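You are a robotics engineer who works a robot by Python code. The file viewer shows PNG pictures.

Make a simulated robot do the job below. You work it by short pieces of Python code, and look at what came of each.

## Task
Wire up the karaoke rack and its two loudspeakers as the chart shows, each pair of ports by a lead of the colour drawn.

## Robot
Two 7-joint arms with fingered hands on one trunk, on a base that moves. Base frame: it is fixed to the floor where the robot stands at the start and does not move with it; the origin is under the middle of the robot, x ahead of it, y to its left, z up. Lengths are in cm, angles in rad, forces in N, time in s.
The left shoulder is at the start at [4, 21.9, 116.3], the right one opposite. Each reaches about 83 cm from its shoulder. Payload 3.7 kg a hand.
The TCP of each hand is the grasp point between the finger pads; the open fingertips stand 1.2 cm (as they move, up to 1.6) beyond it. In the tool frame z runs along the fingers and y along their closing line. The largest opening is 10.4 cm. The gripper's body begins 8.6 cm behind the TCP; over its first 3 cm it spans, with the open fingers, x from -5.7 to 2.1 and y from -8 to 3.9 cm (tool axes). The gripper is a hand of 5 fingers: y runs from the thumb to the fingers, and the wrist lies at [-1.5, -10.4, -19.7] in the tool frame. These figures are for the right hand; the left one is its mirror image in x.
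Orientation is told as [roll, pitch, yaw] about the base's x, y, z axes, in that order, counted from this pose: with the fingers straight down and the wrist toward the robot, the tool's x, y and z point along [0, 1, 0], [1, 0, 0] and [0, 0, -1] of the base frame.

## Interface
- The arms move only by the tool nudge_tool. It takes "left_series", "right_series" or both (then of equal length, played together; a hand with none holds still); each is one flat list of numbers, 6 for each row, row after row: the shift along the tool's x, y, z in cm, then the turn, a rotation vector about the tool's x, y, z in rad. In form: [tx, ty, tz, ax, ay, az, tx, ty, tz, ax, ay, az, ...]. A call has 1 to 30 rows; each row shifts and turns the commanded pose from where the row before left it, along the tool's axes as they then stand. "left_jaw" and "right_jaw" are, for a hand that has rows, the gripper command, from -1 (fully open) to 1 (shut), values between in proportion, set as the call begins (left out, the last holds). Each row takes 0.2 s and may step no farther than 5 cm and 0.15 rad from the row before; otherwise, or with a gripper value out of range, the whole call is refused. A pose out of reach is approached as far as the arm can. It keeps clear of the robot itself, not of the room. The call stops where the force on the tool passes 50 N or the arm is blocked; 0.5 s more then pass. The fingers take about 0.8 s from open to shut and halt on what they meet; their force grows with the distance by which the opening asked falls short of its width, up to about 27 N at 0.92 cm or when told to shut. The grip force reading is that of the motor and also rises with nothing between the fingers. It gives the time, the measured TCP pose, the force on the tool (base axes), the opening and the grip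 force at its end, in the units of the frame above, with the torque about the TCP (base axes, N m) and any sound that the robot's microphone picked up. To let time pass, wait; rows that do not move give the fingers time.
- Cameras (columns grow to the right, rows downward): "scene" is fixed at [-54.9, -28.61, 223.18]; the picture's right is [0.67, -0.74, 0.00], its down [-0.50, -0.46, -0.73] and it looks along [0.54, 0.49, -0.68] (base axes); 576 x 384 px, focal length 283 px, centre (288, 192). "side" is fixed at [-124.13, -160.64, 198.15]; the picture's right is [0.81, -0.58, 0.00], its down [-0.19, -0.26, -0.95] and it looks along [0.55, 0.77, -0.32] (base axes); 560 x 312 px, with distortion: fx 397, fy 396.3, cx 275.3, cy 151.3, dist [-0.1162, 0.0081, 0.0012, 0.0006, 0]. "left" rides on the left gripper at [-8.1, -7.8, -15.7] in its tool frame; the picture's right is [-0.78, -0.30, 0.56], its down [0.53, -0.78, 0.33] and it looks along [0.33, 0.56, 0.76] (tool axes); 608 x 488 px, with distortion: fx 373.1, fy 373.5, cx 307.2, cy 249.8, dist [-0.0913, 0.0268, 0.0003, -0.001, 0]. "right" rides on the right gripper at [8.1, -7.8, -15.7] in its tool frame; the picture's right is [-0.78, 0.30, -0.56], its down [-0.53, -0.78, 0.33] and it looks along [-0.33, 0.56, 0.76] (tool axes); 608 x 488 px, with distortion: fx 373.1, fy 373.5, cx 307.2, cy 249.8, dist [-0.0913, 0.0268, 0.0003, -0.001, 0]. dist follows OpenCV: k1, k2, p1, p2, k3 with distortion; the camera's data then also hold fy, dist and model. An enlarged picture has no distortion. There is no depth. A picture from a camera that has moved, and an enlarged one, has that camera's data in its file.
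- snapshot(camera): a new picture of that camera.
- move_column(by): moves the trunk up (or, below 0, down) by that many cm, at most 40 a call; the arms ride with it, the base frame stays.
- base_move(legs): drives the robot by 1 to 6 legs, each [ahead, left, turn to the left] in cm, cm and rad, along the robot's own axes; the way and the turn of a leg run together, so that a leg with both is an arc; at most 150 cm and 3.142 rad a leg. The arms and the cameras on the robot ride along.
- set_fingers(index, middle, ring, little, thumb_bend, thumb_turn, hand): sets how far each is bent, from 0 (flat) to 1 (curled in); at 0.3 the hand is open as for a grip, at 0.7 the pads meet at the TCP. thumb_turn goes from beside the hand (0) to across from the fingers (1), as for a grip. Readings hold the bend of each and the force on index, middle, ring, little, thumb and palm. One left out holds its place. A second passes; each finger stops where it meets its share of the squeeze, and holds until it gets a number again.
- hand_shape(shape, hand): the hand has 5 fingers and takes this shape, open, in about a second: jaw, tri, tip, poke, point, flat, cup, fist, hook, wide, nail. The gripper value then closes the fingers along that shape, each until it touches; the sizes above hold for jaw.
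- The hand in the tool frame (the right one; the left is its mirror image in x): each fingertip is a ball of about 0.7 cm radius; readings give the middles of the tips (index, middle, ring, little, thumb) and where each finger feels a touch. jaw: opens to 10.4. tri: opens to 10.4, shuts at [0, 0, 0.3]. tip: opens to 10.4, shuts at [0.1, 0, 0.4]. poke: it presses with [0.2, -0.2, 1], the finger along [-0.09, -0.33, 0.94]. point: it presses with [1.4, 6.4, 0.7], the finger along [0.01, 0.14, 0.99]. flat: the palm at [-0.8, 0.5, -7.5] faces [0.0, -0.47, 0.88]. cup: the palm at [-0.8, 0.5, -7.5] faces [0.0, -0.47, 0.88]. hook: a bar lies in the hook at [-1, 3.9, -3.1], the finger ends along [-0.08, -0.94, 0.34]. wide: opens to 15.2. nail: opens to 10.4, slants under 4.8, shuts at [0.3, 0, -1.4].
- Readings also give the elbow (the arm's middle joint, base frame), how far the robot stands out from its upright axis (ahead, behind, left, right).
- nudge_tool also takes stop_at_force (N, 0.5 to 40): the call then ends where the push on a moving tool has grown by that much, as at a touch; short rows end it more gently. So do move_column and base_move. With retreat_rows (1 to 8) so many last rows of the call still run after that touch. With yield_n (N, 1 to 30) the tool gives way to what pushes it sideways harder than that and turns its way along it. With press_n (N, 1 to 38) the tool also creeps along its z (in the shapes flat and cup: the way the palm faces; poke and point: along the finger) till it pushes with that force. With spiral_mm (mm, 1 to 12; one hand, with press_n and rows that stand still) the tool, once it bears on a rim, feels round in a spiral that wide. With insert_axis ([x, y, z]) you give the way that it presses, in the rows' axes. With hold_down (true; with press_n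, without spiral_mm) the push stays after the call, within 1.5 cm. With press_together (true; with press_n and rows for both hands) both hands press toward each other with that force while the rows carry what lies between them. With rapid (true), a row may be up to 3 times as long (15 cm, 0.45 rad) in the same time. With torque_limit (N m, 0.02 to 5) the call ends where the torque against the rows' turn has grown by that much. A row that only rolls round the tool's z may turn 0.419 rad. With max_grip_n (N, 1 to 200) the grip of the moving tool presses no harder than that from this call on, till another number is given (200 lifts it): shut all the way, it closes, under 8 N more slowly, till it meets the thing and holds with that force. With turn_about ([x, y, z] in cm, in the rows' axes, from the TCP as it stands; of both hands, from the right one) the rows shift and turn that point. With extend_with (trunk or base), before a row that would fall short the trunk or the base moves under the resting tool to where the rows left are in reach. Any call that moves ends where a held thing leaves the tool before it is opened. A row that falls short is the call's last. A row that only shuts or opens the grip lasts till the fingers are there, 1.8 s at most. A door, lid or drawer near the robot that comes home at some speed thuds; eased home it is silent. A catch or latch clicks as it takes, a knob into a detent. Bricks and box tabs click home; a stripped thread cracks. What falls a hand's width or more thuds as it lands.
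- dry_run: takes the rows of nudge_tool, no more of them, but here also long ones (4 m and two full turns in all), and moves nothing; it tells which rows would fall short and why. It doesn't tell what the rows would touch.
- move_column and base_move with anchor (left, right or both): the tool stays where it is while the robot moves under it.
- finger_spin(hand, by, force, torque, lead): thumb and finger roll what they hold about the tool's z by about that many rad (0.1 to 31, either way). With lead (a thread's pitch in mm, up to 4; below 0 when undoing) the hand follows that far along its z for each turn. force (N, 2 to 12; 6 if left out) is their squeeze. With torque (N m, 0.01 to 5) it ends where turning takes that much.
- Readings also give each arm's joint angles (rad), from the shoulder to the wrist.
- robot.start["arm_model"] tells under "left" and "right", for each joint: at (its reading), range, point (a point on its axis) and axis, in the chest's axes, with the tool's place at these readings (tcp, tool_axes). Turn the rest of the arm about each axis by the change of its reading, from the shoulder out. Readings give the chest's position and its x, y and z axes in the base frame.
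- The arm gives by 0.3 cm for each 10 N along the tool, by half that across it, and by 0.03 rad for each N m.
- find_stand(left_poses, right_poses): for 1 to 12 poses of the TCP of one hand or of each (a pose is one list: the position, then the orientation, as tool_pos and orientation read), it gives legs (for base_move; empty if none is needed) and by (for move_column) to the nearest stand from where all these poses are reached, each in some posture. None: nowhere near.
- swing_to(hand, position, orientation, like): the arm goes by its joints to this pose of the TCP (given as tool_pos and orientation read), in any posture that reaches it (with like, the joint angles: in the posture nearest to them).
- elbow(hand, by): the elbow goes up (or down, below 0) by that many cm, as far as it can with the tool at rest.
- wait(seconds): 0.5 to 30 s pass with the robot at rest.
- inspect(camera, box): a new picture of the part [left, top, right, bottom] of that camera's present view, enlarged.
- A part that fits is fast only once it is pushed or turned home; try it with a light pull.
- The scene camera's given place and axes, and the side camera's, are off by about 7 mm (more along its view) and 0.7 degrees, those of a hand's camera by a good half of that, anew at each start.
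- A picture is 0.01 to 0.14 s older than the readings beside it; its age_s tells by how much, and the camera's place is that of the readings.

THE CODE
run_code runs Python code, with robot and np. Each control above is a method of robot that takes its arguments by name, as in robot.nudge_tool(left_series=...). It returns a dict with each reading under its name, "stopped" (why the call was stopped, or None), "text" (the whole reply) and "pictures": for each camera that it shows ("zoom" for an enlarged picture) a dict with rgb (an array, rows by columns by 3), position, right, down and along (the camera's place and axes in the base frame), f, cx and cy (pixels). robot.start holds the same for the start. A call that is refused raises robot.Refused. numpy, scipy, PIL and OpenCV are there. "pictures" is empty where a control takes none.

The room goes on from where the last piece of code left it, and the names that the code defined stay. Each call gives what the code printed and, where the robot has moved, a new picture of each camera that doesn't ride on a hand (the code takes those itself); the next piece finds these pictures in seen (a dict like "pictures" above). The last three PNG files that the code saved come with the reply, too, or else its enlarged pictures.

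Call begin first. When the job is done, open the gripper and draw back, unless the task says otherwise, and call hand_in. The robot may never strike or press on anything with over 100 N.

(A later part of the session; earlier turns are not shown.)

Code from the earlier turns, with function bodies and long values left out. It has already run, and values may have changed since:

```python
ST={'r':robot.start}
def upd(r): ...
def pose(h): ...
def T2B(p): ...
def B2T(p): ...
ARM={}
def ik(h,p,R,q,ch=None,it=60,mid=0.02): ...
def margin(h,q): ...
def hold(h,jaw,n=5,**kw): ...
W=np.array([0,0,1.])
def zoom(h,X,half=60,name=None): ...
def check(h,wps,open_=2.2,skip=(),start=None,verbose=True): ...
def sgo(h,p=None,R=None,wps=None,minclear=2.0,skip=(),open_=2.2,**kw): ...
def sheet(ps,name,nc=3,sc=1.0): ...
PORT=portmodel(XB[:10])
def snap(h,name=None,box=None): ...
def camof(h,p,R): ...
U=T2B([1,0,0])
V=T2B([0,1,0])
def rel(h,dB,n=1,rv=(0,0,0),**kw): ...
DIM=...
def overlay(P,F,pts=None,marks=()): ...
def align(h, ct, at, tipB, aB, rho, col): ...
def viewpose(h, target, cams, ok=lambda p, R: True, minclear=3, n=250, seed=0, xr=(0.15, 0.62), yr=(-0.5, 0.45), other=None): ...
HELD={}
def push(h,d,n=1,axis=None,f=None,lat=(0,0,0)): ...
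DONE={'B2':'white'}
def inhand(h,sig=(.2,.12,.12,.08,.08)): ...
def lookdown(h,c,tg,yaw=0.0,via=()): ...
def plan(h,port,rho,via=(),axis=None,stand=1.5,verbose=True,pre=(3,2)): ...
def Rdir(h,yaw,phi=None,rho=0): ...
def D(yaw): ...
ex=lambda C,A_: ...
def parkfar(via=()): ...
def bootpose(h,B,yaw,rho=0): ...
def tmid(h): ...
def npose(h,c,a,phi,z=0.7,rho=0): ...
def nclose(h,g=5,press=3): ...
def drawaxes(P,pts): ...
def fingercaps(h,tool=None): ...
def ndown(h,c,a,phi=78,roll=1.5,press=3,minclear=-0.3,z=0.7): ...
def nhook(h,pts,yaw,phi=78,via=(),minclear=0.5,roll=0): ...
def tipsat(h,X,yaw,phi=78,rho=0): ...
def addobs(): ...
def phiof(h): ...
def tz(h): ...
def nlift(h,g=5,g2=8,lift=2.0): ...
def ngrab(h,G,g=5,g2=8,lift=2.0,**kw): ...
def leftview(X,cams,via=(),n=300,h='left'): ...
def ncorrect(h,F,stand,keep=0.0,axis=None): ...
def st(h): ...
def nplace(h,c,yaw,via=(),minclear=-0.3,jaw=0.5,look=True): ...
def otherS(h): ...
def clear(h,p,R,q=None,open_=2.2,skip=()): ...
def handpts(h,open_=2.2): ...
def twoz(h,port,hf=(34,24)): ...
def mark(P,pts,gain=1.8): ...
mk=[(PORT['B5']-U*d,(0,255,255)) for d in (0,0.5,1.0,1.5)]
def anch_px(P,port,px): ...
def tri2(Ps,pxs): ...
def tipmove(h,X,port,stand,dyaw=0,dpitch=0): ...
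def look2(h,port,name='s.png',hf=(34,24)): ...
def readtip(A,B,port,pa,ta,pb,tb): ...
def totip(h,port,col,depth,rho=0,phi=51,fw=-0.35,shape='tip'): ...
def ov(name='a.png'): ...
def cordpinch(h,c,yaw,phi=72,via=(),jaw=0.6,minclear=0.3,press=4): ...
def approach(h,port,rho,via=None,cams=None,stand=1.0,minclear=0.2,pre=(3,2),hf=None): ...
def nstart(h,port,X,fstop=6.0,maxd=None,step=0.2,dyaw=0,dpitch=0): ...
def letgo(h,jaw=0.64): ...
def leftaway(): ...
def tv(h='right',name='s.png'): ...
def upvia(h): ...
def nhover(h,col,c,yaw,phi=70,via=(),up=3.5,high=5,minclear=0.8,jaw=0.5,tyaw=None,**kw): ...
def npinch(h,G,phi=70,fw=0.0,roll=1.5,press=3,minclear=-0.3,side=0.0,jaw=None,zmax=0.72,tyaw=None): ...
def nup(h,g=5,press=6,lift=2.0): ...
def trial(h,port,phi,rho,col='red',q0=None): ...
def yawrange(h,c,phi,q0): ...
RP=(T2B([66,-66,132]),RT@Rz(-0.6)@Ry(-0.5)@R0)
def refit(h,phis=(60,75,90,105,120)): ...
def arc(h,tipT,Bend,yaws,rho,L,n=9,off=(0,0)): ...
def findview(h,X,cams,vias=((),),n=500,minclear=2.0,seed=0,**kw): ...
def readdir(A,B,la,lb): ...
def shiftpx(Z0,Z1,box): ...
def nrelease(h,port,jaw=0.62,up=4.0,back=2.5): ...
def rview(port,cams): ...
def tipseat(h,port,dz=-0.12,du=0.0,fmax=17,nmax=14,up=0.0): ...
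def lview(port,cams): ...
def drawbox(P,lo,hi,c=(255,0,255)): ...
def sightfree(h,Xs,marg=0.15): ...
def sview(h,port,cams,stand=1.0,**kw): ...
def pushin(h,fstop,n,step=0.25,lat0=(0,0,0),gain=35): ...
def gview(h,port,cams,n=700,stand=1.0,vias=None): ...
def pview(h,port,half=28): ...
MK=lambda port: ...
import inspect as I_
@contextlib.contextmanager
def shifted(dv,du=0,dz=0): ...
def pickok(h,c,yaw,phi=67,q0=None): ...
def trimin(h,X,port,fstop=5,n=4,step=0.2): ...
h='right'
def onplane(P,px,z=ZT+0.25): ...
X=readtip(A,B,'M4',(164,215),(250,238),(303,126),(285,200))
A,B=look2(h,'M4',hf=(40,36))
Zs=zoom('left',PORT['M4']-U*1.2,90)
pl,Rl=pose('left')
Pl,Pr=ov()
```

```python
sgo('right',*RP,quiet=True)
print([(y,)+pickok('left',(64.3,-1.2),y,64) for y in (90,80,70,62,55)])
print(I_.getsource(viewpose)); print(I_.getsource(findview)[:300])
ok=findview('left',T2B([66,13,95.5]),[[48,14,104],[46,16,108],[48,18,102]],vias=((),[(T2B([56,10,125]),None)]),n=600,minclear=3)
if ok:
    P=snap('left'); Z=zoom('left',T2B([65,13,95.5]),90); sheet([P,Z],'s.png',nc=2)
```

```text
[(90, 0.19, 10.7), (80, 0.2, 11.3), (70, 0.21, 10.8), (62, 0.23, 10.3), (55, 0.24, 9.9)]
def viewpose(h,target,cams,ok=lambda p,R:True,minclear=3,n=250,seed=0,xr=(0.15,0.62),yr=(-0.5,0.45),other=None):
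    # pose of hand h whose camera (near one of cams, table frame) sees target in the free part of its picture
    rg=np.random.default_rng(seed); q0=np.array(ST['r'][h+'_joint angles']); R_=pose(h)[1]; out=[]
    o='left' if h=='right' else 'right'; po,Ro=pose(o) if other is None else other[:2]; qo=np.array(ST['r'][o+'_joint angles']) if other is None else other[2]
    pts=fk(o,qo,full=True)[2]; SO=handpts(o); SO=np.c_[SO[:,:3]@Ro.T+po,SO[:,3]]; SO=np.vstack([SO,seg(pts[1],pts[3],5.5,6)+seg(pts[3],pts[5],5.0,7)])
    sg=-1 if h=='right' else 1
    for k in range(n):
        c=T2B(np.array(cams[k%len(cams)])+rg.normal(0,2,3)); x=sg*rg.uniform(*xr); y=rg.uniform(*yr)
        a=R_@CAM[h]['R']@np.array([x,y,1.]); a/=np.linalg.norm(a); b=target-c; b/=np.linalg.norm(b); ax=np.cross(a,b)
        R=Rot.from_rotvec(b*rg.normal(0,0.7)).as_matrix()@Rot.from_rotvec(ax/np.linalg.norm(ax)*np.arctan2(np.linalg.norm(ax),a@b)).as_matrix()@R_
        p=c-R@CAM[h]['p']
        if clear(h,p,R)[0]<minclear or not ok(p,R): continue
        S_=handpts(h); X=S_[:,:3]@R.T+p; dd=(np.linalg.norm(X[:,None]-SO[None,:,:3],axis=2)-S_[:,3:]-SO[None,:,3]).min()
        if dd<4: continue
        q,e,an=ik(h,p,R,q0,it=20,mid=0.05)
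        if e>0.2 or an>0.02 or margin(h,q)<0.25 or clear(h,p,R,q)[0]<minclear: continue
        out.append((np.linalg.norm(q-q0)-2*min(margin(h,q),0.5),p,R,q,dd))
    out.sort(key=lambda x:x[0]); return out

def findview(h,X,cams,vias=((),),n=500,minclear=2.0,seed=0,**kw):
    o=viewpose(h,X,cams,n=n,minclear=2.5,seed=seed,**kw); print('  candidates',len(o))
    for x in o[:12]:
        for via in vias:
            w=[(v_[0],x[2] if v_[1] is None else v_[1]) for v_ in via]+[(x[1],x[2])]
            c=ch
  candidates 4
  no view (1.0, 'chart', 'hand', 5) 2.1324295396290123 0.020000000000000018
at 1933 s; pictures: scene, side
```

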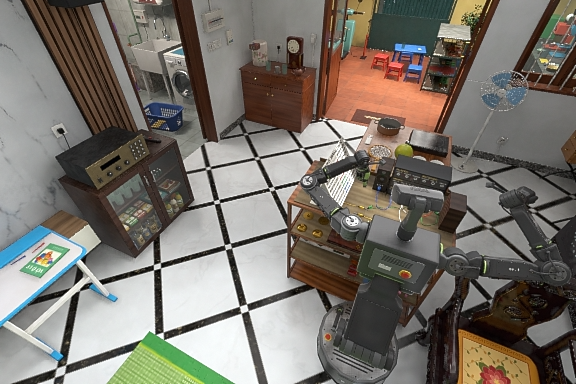

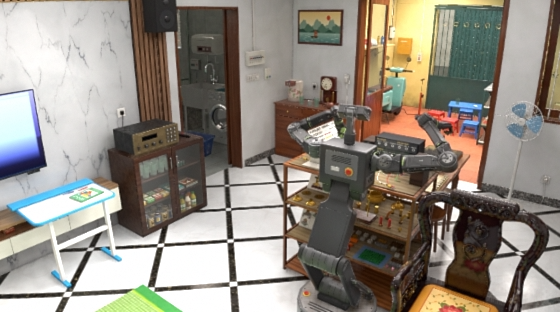

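```python
h='left'
for ty in (90,80,70,62):
    pg,Rg=npose(h,T2B([64.3,-1.2,95.4]),D(ty),64); aa=D(ty); ph=pg+W*3.5-aa*0.9-Rg[:,1]*0.33*3.5
    via=[(T2B([65,-3,112]),Rdir(h,20,np.radians(64))),(ph+W*5,Rg),(ph,Rg),(pg,Rg)]
    c=check(h,via,open_=2.1,skip=('tips','table'))
print(ARM['left']['lo'],ARM['left']['hi'])
```

```text
check left clear (9.6, 'rack', 'arm', 63) margin 0.11 err 0.00 q [ 1.67  0.38 -2.11  1.42 -1.08  1.8   1.07]
check left clear (11.3, 'chart', 'hand', 2) margin 0.13 err 0.00 q [ 1.7   0.35 -2.14  1.49 -1.15  1.8   0.98]
check left clear (10.7, 'chart', 'hand', 3) margin 0.16 err 0.00 q [ 1.73  0.34 -2.17  1.58 -1.22  1.78  0.9 ]
check left clear (10.3, 'chart', 'hand', 4) margin 0.18 err 0.00 q [ 1.75  0.33 -2.19  1.65 -1.29  1.77  0.84]
[-1.15 -0.4  -2.57  0.03 -2.86 -2.01 -3.  ] [2.97 2.57 2.57 2.51 2.86 2.01 3.  ]
at 1933 s; pictures: none, as the robot has not moved
```

```python
G=nhover(h,'yellow',(64.3,-1.2),90,phi=65,via=[(T2B([65,-3,112]),Rdir(h,20,np.radians(64)))],jaw=0.5,tyaw=75)
print(ST['r']['left_joint angles'],DIM['yellow']); sheet([overlay(G['Z'],G),snap(h)],'s.png',nc=2)
```

```text
yellow c [64.12 -1.46 95.47] yaw 88.0 pitch -2.1 r 0.700 L 2.600 [(0.49, 117)]
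[1.899, 0.251, -2.309, 1.525, -0.988, 1.712, 0.848] {'r': 0.7, 'L': 2.6, 'pr': 0.32, 'pl': 3.0}
at 1940 s; pictures: scene, side, s.png
```

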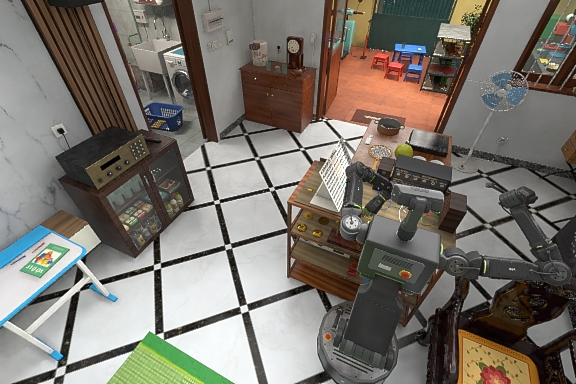

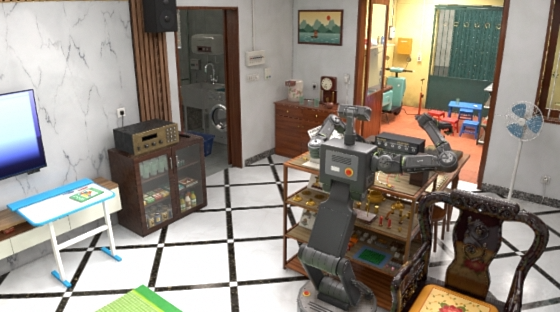

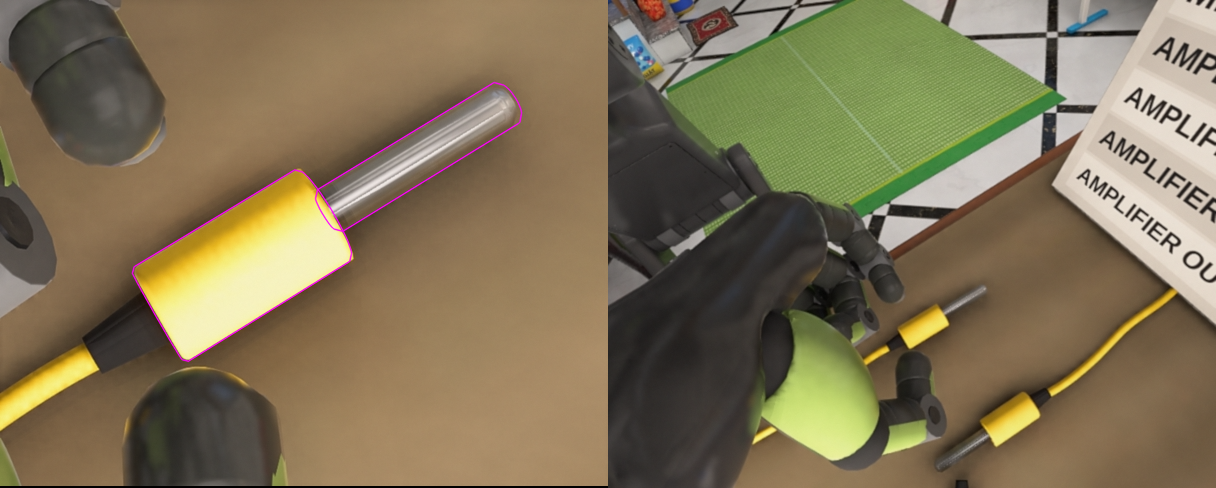

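```python
a,G2=npinch(h,G,phi=65,fw=-0.3,tyaw=76); F=nup(h,g=16,press=6); sheet([ST['Zd'],overlay(F['Z'],F)],'s.png',nc=2)
```

```text
tips z-ZT [0.55 0.6 ] F [ 0.8 -0.6  4. ] [0.0, 0.0, 0.1, 0.0, 4.3, 0.1] [None, None, None, None, [0.18, -2.3, -0.74]]
  closed  [16.2, 0.0, 0.1, 0.1, 17.8, 0.0] 0.92 [0.43 0.55]
  held 7.1 7.2 ct [-0.52 -0.11 -1.45] at [-0.92  0.04  0.38] [(0.37, 99)] tips [-0.31, 0.95, -1.36] [-0.28, -1.28, -1.5]
  phi 67.4 [-0.11  0.2 ]
   7.1 7.2 [-0.31, 0.95, -1.36] [-0.28, -1.28, -1.5] F [ 0.2 -0.  -0.3] gf 7.3 w 0.83 [0.74, 1.0, 1.0, 1.0, 0.5, 1.0]
at 1950 s; pictures: scene, side, s.png
```

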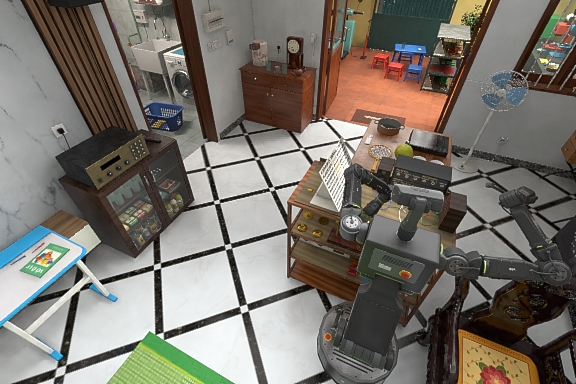

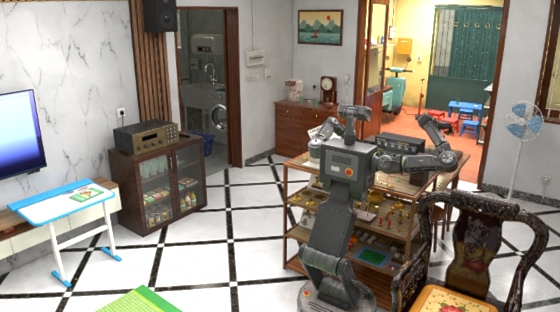

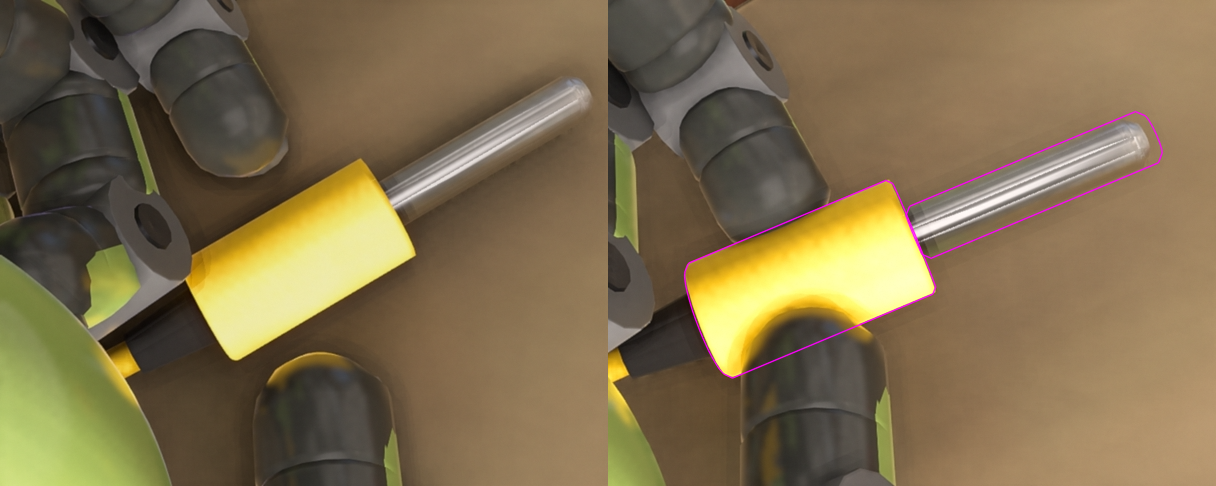

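```python
T=np.array([61.7,-34.5,95.4]); via=[]
for th,yw in ((15,70),(30,55),(45,35),(60,10),(75,-15),(87,-30)):
    rr=30.3; via.append(bootpose(h,T+rr*np.array([0.06*np.cos(np.radians(th)),np.cos(np.radians(th)),np.sin(np.radians(th))]),yw))
via+= [bootpose(h,[62,-33,131],-30),bootpose(h,[63,-31,137],-30)]
c=check(h,via,open_=1.3,skip=('tips',))
for k in range(len(via)): 
    cc=check(h,via[:k+1],open_=1.3,skip=('tips',),verbose=False); print(k,round(cc['margin'],2),round(cc['err'],2),cc['end'][2])
```

```text
check left clear (4.4, 'other arm', '', 0) margin 0.13 err 0.00 q [ 2.62 -0.16 -1.73  1.22 -1.22  1.83 -0.81]
0 0.17 0.0 [ 1.93  0.32 -2.15  1.63 -1.05  1.83  0.84]
1 0.14 0.0 [ 2.15  0.21 -2.16  1.68 -0.98  1.87  0.64]
2 0.13 0.0 [ 2.34  0.07 -2.11  1.68 -0.97  1.87  0.34]
3 0.13 0.0 [ 2.47 -0.03 -1.99  1.66 -1.05  1.84  0.01]
4 0.13 0.0 [ 2.51 -0.11 -1.84  1.6  -1.19  1.77 -0.3 ]
5 0.13 0.0 [ 2.49 -0.2  -1.74  1.5  -1.28  1.71 -0.48]
6 0.13 0.0 [ 2.56 -0.2  -1.72  1.36 -1.24  1.77 -0.62]
7 0.13 0.0 [ 2.62 -0.16 -1.73  1.22 -1.22  1.83 -0.81]
at 1950 s; pictures: none, as the robot has not moved
```

```python
sgo(h,wps=via,minclear=1.0,skip=('tips',),open_=1.3,step=1.2,astep=0.05,quiet=True); upd(robot.wait(seconds=1.0)); st(h)
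sheet([snap(h),snap('right')],'s.png',nc=2)
```

```text
6.1 6.0 [-0.35, 0.97, -1.31] [-0.36, -1.4, -1.5] F [ 0.1  0.1 -0. ] gf 6.7 w 0.75 [0.74, 1.0, 1.0, 1.0, 0.5, 1.0]
at 1963 s; pictures: scene, side, s.png
```

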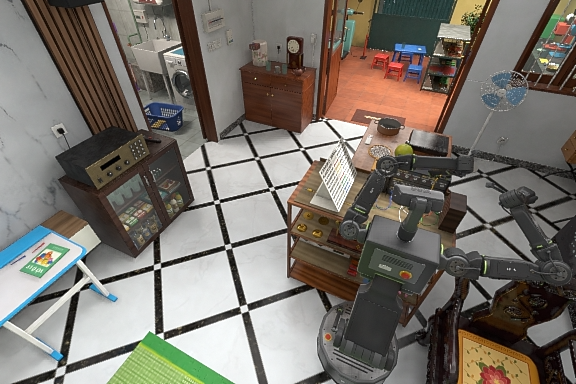

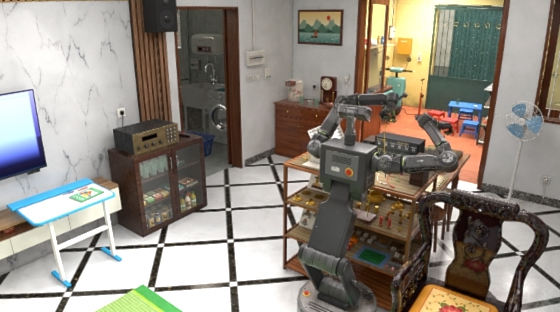

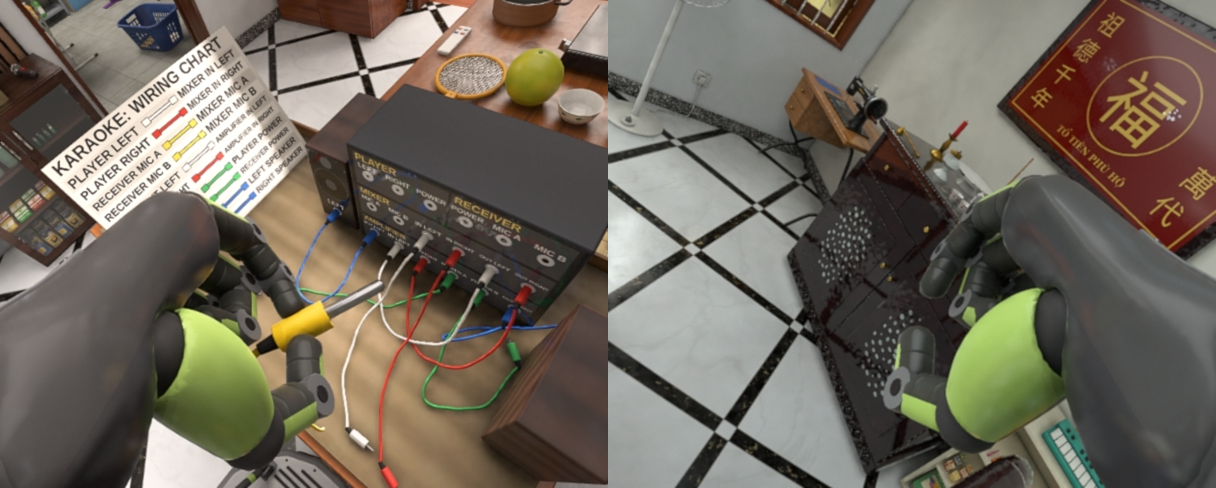

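```python
via=[bootpose(h,[65,-15,137],-30),bootpose(h,[66,0,136],-35),bootpose(h,[66,0,134.5],-35)]
wps=arc(h,(66,0),(72,-21,116),(-35,-25),0,37.8,n=10)
check(h,via+wps,open_=1.3,skip=('tips',))
sgo(h,wps=via,minclear=1.0,skip=('tips',),open_=1.3,step=1.0,astep=0.05,quiet=True); upd(robot.wait(seconds=2.0))
Pr=lookdown('right',[64,-37,128.],[68,0,100],0.3)
mk=[(T2B([66,0,z]),(0,255,255)) for z in (95,99,103)]
sheet([mark(zoom('right',T2B([66,0,98]),70),mk,1.0),mark(snap(h),mk,1.0)],'s.png',nc=2)
```

```text
span 30.2
check left clear (13.2, 'other arm', '', 0) margin 0.18 err 0.00 q [ 2.2   0.09 -1.94  1.7  -1.61  1.6  -0.44]
Traceback (most recent call last):
  File "code292", line 5, in <module>
    Pr=lookdown('right',[64,-37,128.],[68,0,100],0.3)
  File "code82", line 7, in lookdown
    p,R=campose(h,T2B(c),T2B(tg),Rnear=RT@Rz(yaw)@R0); sgo(h,wps=list(via)+[(p,R)],quiet=True); upd(robot.wait(seconds=0.5)); return snap(h)
                                                       ~~~^^^^^^^^^^^^^^^^^^^^^^^^^^^^^^^^^^^^
  File "code32", line 50, in sgo
    if c['clear'][0]<minclear or c['err']>0.5: raise RuntimeError('unsafe path %s %s margin %.2f err %.2f q %s'%(h,c['clear'],c['margin'],c['err'],c['end'][2]))
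                                               ^^^^^^^^^^^^^^^^^^^^^^^^^^^^^^^^^^^^^^^^^^^^^^^^^^^^^^^^^^^^^^^^^^^^^^^^^^^^^^^^^^^^^^^^^^^^^^^^^^^^^^^^^^^^^^^^^
RuntimeError: unsafe path right (-4.8, 'chair', 'arm', 56) margin 0.15 err 0.00 q [ 0.92  0.57 -0.63  1.79 -1.23  1.24 -2.85]
at 1977 s; pictures: scene, side
```

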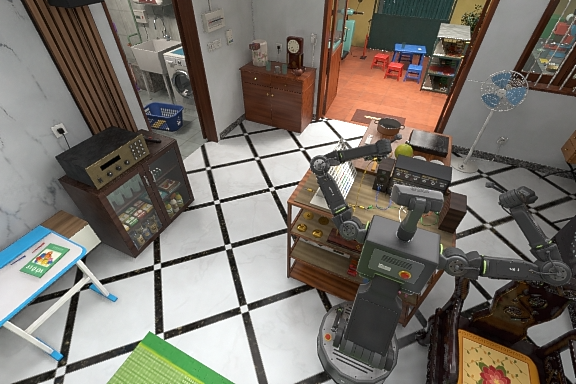

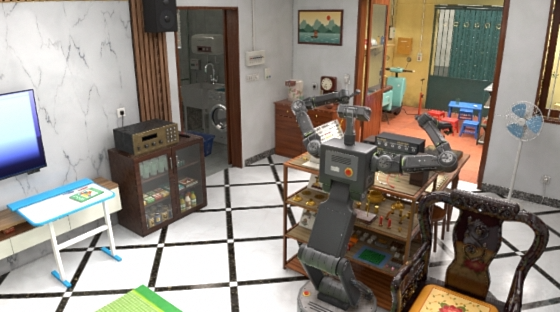

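```python
mk=[(T2B([66,0,z]),(0,255,255)) for z in (95,99,103)]
S=robot.inspect(camera='scene',box=[345,185,405,233])['pictures']['zoom']
S2=robot.inspect(camera='side',box=[290,100,370,170])['pictures']['zoom']
sheet([mark(S,mk,1.0),mark(snap(h),mk,1.0)],'s.png',nc=2)
```

```text
at 1980 s; pictures: s.png
```

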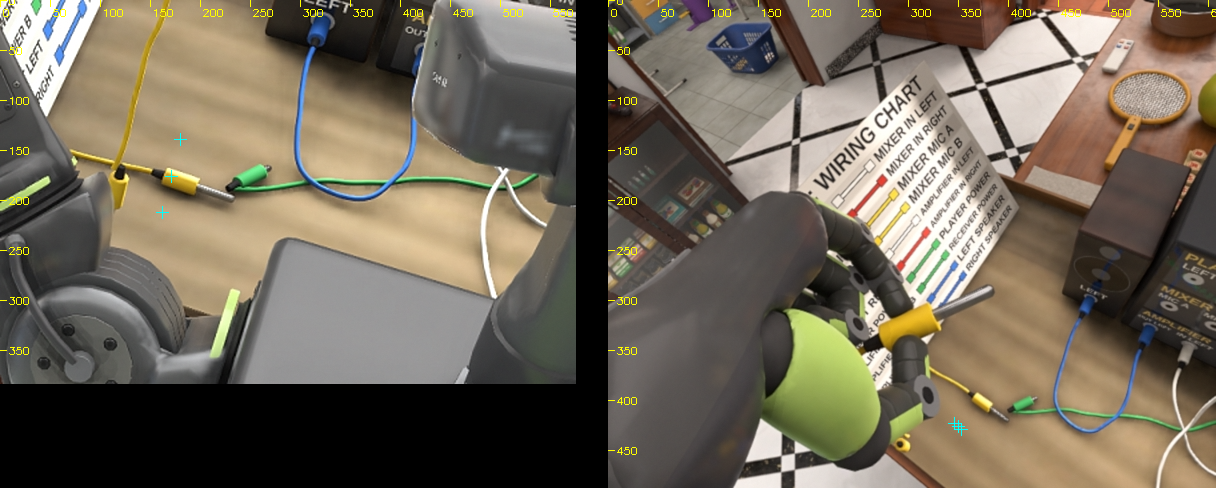

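```python
ims=[]
upd(robot.wait(seconds=6))
for k in range(3):
    ims.append(mark(zoom(h,T2B([64,1,99]),90),mk,1.0)); upd(robot.wait(seconds=0.5))
sheet(ims,'s.png',nc=3)
```

```text
at 1992 s; pictures: scene, side, s.png
```

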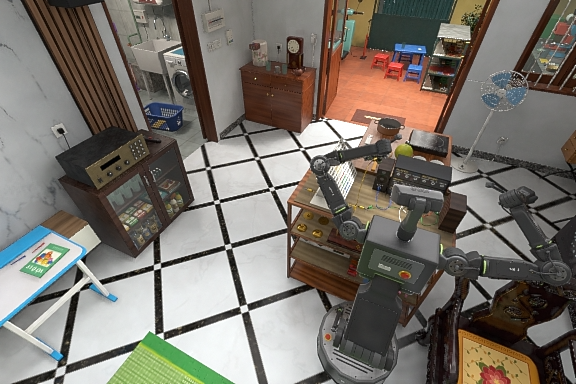

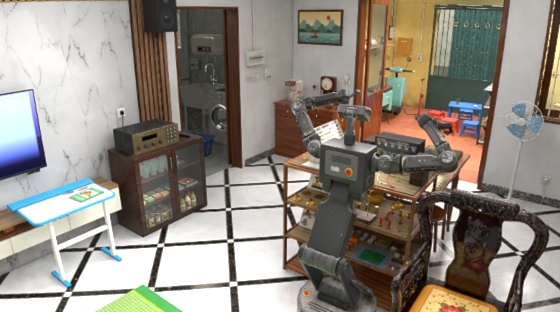

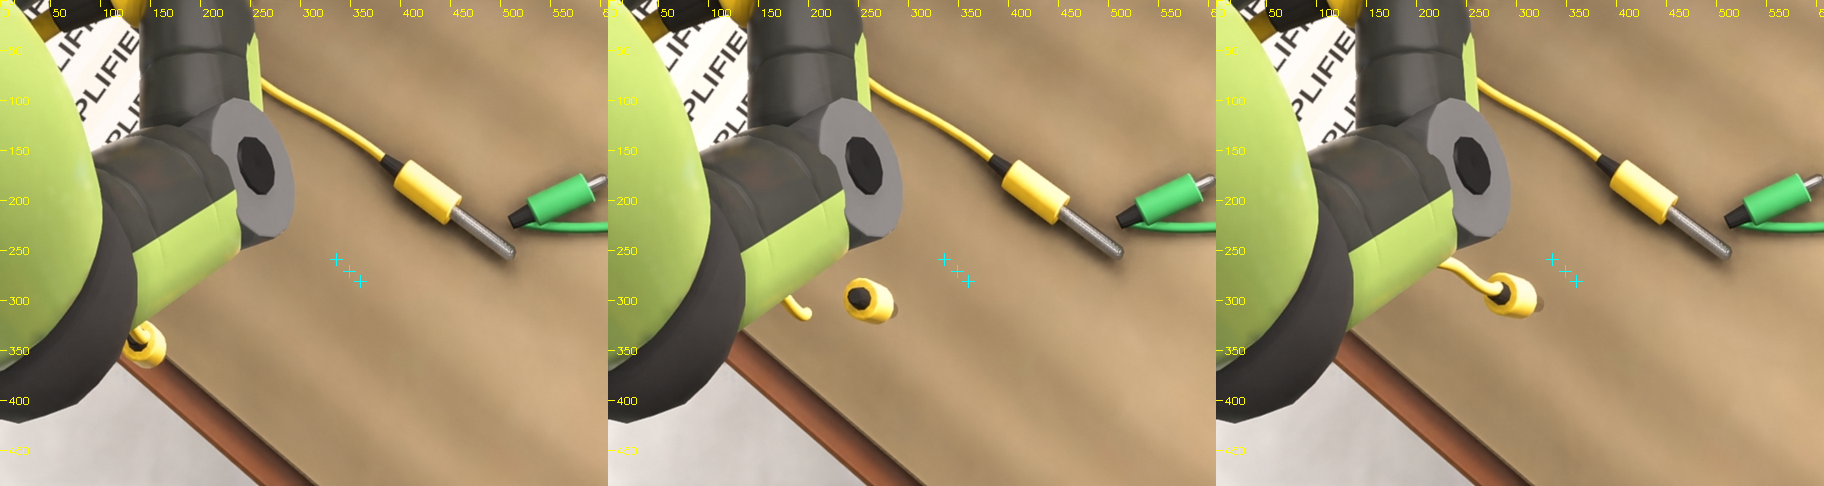

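```python
r=rel(h,U*3.6-V*2.3,6); upd(robot.wait(seconds=25)); ims=[]
for k in range(3):
    ims.append(mark(zoom(h,T2B([66,0,99]),90),mk,1.0)); upd(robot.wait(seconds=0.5))
sheet(ims,'s.png',nc=3)
```

```text
at 2024 s; pictures: scene, side, s.png
```

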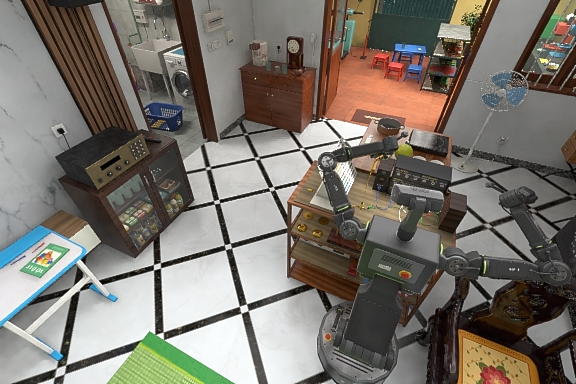

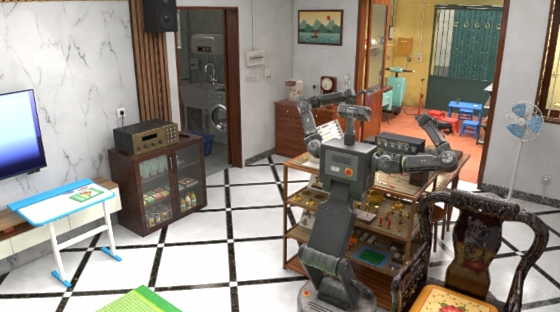

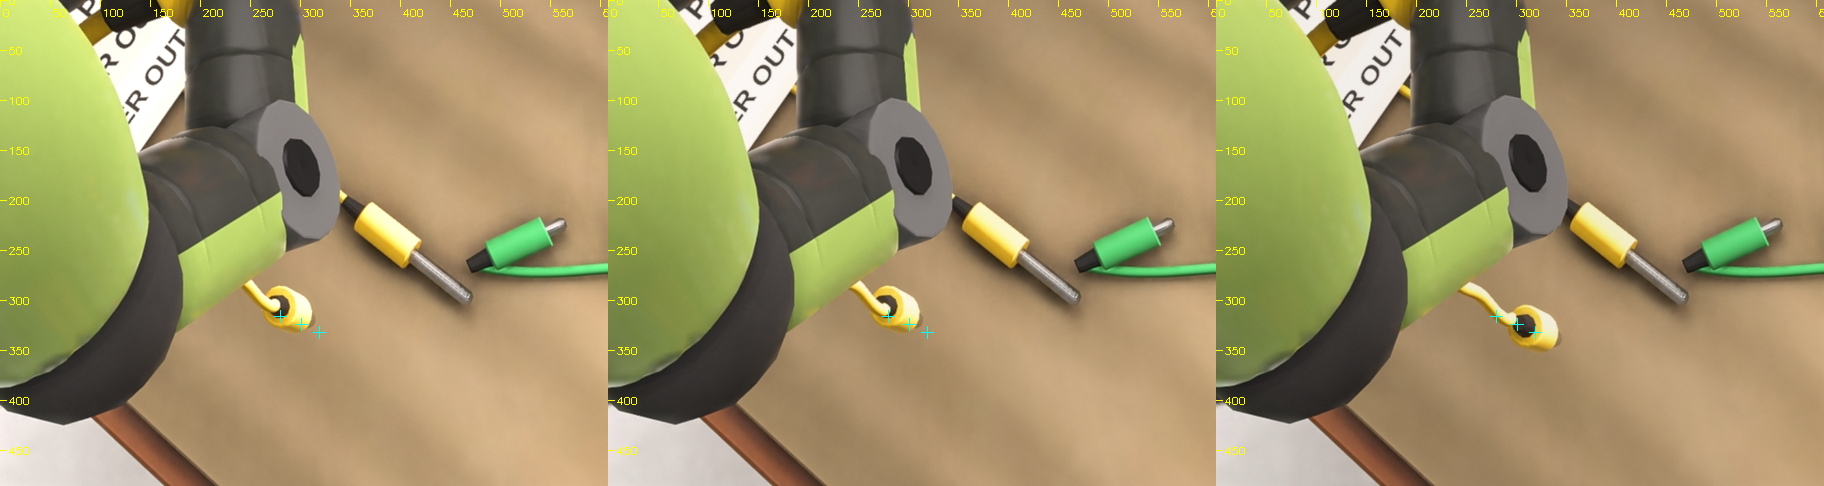

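```python
wps=arc(h,(66,0),(73,-21,116),(-35,-25),0,36.0,n=10,off=(-3.6,2.3)); print([B2T(w[0]) for w in wps[:4]],B2T(pose(h)[0]))
sgo(h,wps=wps[:1],minclear=1.0,skip=('tips',),open_=1.3,step=0.6,astep=0.05,quiet=True); upd(robot.wait(seconds=0.5)); ims=[mark(zoom(h,T2B([66,0,99]),90),mk,1.0)]
sgo(h,wps=wps[1:3],minclear=1.0,skip=('tips',),open_=1.3,step=0.8,astep=0.05,quiet=True); upd(robot.wait(seconds=0.5))
S=robot.inspect(camera='scene',box=[345,185,405,233])['pictures']['zoom']
sheet(ims+[mark(S,mk,1.0),snap(h)],'s.png',nc=3)
```

```text
span 30.4
[array([ 71.53,  -3.53, 129.58]), array([ 71.81,  -6.04, 128.82]), array([ 72.13,  -8.48, 127.77]), array([ 72.49, -10.82, 126.47])] [ 71.51  -3.53 133.1 ]
at 2031 s; pictures: scene, side, s.png
```

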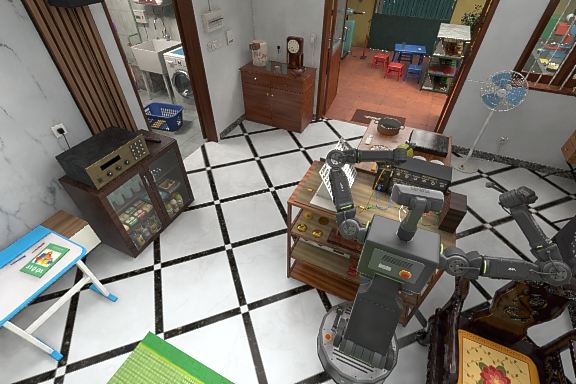

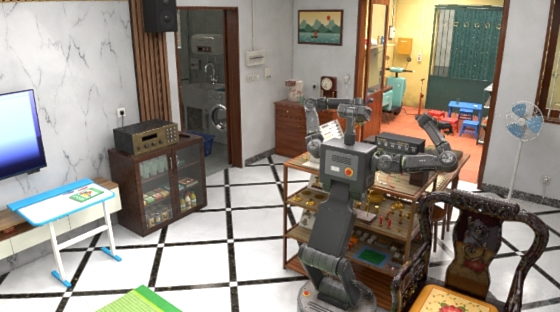

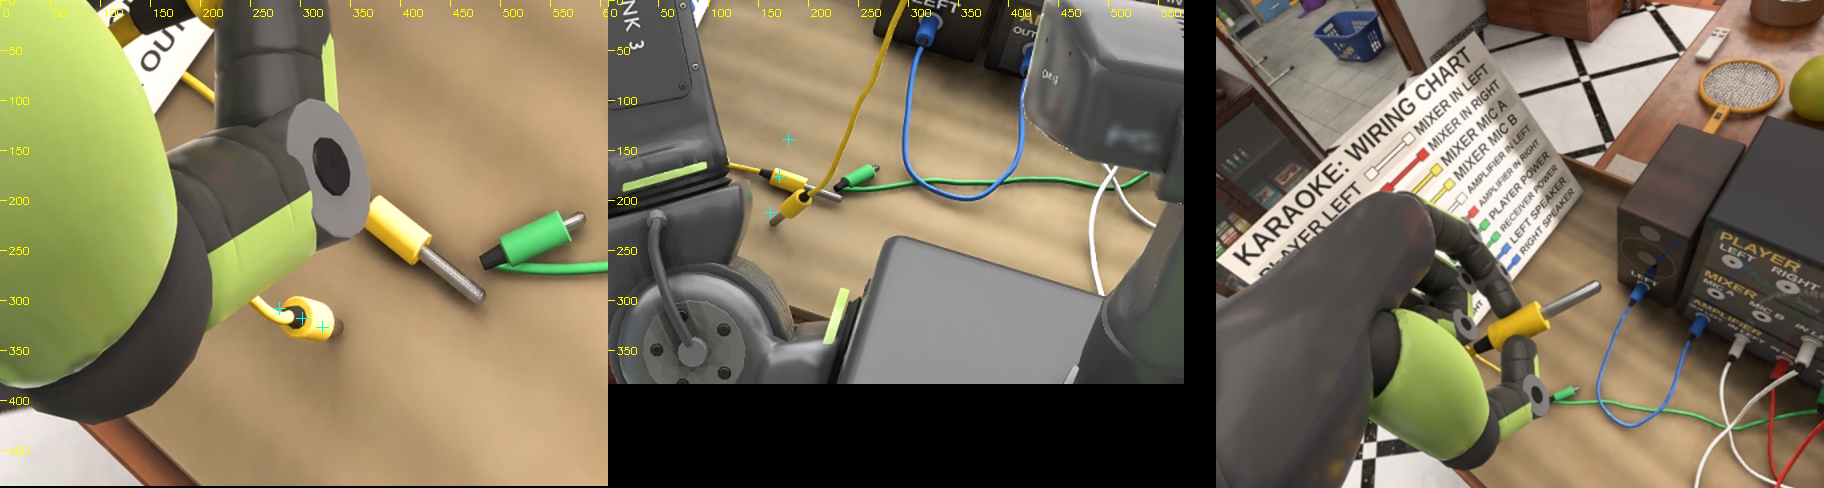

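```python
sgo(h,wps=wps[3:],minclear=1.0,skip=('tips',),open_=1.3,step=0.8,astep=0.05,quiet=True); upd(robot.wait(seconds=0.5))
sgo(h,*bootpose(h,[75,-20,112],0,-15),minclear=1.0,skip=('tips',),open_=1.3,step=1.0,astep=0.05,quiet=True); upd(robot.wait(seconds=0.5))
S=robot.inspect(camera='scene',box=[345,185,405,233])['pictures']['zoom']
F=inhand(h,sig=(.1,.05,.05,.06,.06)); print(phiof(h))
sheet([mark(S,mk,1.0),snap(h),overlay(F['Z'],F)],'s.png',nc=3)
for rho in (-25,-15,-8): plan(h,'M2',rho,via=[],stand=1.1,pre=(2,2))
```

```text
held 5.7 5.8 ct [-0.56 -0.1  -1.32] at [-0.98  0.02  0.22] [(0.42, 98)] tips [-0.43, 1.03, -1.41] [-0.29, -1.42, -1.44]
77.2323007683401
check left clear (0.7, 'rack', 'hand', 4) margin 0.35 err 0.00 q [ 1.71 -0.05 -1.79  0.7  -1.6   1.53 -0.75]
check left clear (0.7, 'rack', 'hand', 4) margin 0.22 err 0.00 q [ 1.7  -0.19 -1.85  0.53 -1.67  1.62 -0.82]
check left clear (0.7, 'rack', 'hand', 4) margin 0.08 err 0.00 q [ 1.66 -0.32 -1.88  0.32 -1.76  1.67 -0.92]
at 2042 s; pictures: scene, side, s.png
```

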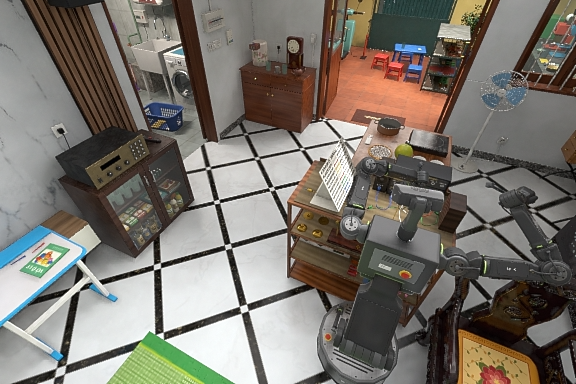

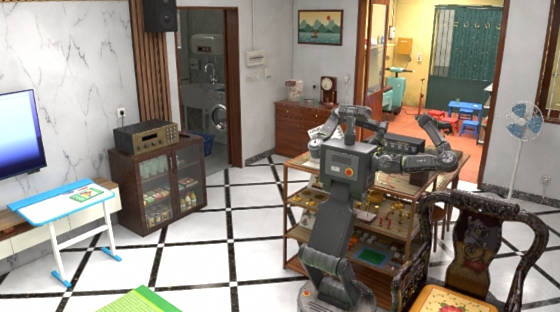

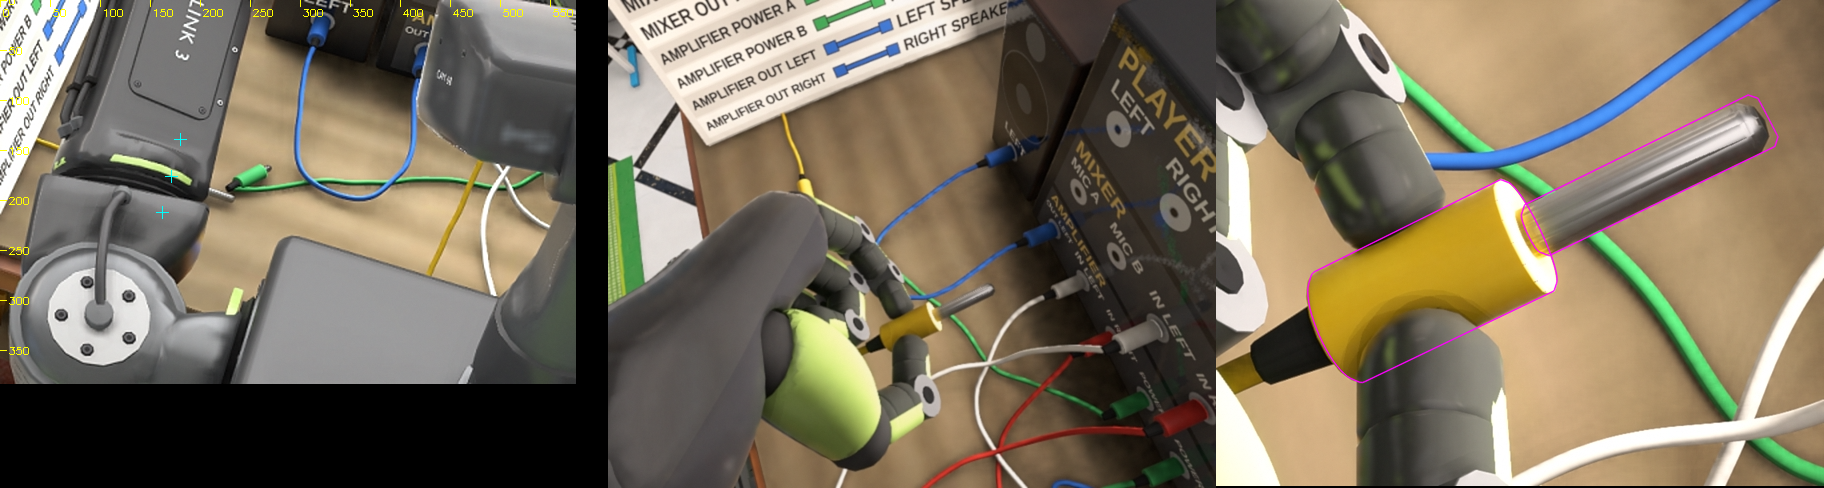

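```python
def setheld(h,phi,c=None,ay=0.0):
    s=1 if h=='right' else -1; a=np.array([s*np.sin(np.radians(phi)),ay,np.cos(np.radians(phi))]); a/=np.linalg.norm(a)
    HELD[h]=(HELD[h][0],np.array(c if c is not None else HELD[h][1],float),a)
setheld(h,82,[-0.6,-0.17,-1.4])
for rho in (-35,-25,-15):
    for d in (-2.5,0,1.2,3):
        p1,R1=align(h,HELD[h][1],HELD[h][2],PORT['M2']+U*d,U,np.radians(rho),'yellow'); q,e,a=ik(h,p1,R1,np.array(ST['r']['left_joint angles']),it=60,mid=0.05)
        print(rho,d,clear(h,p1,R1,q,1.3,('tips',)),round(margin(h,q),2),round(e+20*a,2),'cam',B2T(camof(h,p1,R1)[0]))
```

```text
-35 -2.5 (4.2, 'rack', 'hand', 49) 0.53 0.0 cam [ 89.53 -16.97 121.48]
-35 0 (2.5, 'pM3', 'hand', 10) 0.52 0.0 cam [ 92.03 -16.97 121.48]
-35 1.2 (2.1, 'pM3', 'hand', 10) 0.48 0.0 cam [ 93.23 -16.97 121.48]
-35 3 (0.4, 'rack', 'hand', 35) 0.4 0.0 cam [ 95.03 -16.97 121.48]
-25 -2.5 (4.0, 'pM3', 'hand', 10) 0.43 0.0 cam [ 89.53 -19.84 121.76]
-25 0 (2.1, 'pM3', 'hand', 10) 0.41 0.0 cam [ 92.03 -19.84 121.76]
-25 1.2 (1.6, 'pM3', 'hand', 10) 0.36 0.0 cam [ 93.23 -19.84 121.76]
-25 3 (0.4, 'rack', 'hand', 35) 0.27 0.0 cam [ 95.03 -19.84 121.76]
-15 -2.5 (3.8, 'pM3', 'hand', 10) 0.33 0.0 cam [ 89.53 -22.72 121.54]
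-15 0 (1.7, 'pM3', 'hand', 10) 0.28 0.0 cam [ 92.03 -22.72 121.54]
-15 1.2 (1.1, 'pM3', 'hand', 10) 0.23 0.0 cam [ 93.23 -22.72 121.54]
-15 3 (0.4, 'rack', 'hand', 35) 0.04 0.3 cam [ 95.03 -22.72 121.54]
at 2042 s; pictures: none, as the robot has not moved
```

```python
wps,c=plan(h,'M2',-22,via=[],stand=3.6,pre=(1,2))
sgo(h,wps=wps,minclear=0.2,skip=('tips',),open_=1.3,step=1.2,astep=0.06,quiet=True); upd(robot.wait(seconds=0.5)); st(h)
ok=sview('right','M2',[[78,-48,120],[74,-46,118],[80,-50,122],[72,-44,118],[76,-50,120]],n=1000,stand=3.5)
A=zoom(h,PORT['M2']-U*2.5,75); B=zoom('right',PORT['M2']-U*2.5,50); sheet([mark(A,[],1.3),mark(B,[],1.3)],'s.png',nc=2)
```

```text
check left clear (0.4, 'rack', 'hand', 35) margin 0.21 err 0.00 q [ 1.68 -0.19 -1.79  0.41 -1.59  1.62 -0.94]
   5.7 5.6 [-0.43, 1.03, -1.41] [-0.29, -1.42, -1.44] F [-0.2  0.1 -0.2] gf 7.3 w 0.8 [0.74, 1.0, 1.0, 1.0, 0.5, 1.0]
  candidates 6
  cam [ 71.67 -43.72 121.02] tcp [ 71.22 -31.47 106.77]
at 2052 s; pictures: scene, side, s.png
```

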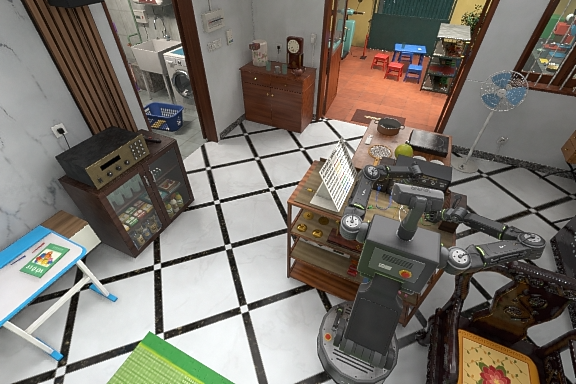

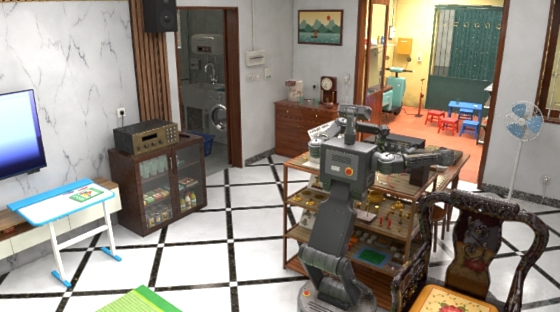

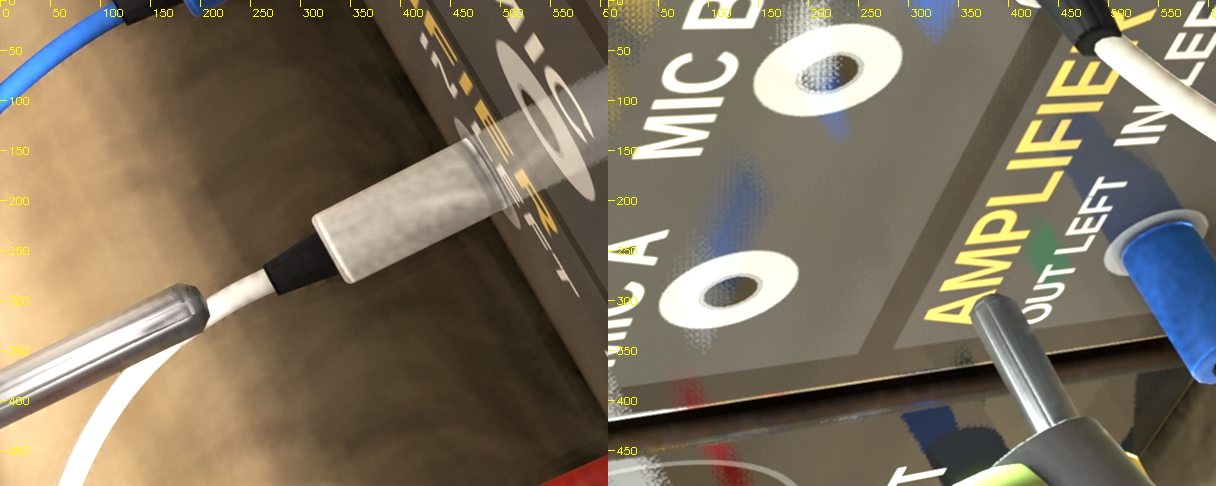

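```python
X=readtip(A,B,'M2',(541,122),(199,303),(222,73),(381,303)); y,pt=readdir(A,B,[(199,303),(0,398)],[(381,303),(441,425)])
```

```text
tip-port [-4.03 -0.06 -0.19] [0.003, 0.003] pinch->tip yaw -0.3 pitch -1.7
  dir yaw -1.1 pitch -4.8 (planes 56 deg apart)
at 2052 s; pictures: none, as the robot has not moved
```

```python
r=tipmove(h,X,'M2',2.0,0.7,4); r=rel(h,U*1.4,2); upd(robot.wait(seconds=0.5)); st(h); A,B=look2(h,'M2',hf=(44,28))
```

```text
5.7 5.5 [-0.43, 1.03, -1.41] [-0.29, -1.42, -1.44] F [-0.1 -0.3 -0.2] gf 6.9 w 0.8 [0.74, 1.0, 1.0, 1.0, 0.5, 1.0]
None None
at 2055 s; pictures: scene, side, s.png
```

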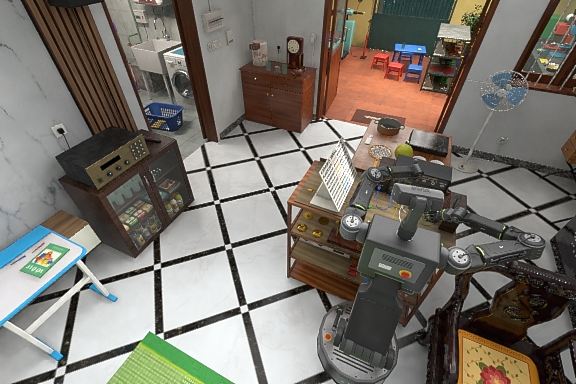

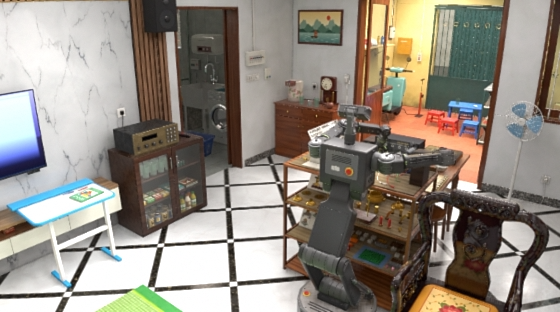

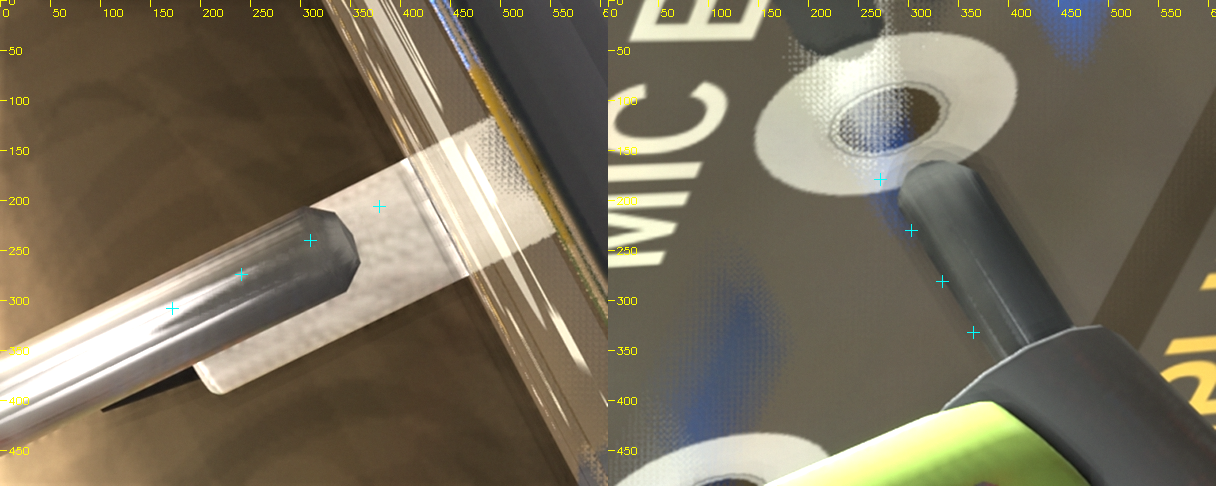

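```python
X=readtip(A,B,'M2',(455,187),(347,238),(281,121),(322,177))
r=trimin(h,X,'M2',fstop=5,n=5,step=0.25); A,B=look2(h,'M2',hf=(44,34))
```

```text
tip-port [-0.7  -0.04  0.02] [0.084, 0.084] pinch->tip yaw -0.7 pitch 0.6
  trim [ 0.    0.04 -0.02] 0.7
  push 0.58  uvz [ 86.44 -20.47 103.8 ] F [-0.3  0.5 -0.4] T [-0.01 -0.01 -0.05] fing 5.7 5.6  
  push 0.25  uvz [ 86.58 -20.36 103.65] F [-0.5  0.1 -0.2] T [-0.02 -0.02 -0.03] fing 5.7 5.7  
  push 0.25  uvz [ 86.94 -20.37 103.6 ] F [-0.8  0.  -0.2] T [0.06 0.02 0.01] fing 5.6 5.6  
  push 0.25  uvz [ 87.23 -20.3  103.74] F [-0.1 -0.  -0.4] T [0.05 0.04 0.03] fing 5.7 5.6  
  push 0.25  uvz [ 87.36 -20.36 103.72] F [-0.8  0.1 -0.6] T [ 0.01 -0.    0.  ] fing 5.8 5.4  
  push 0.25  uvz [ 87.43 -20.38 103.67] F [-2.8  0.5 -0.5] T [-0.03  0.08  0.13] fing 16.9 12.0  
   16.9 12.0 [-0.74, 0.96, -1.28] [-0.37, -1.25, -1.63] F [-2.8  0.5 -0.5] gf 15.7 w 0.76 [0.74, 1.0, 1.0, 1.0, 0.5, 1.0]
None None
at 2063 s; pictures: scene, side, s.png
```

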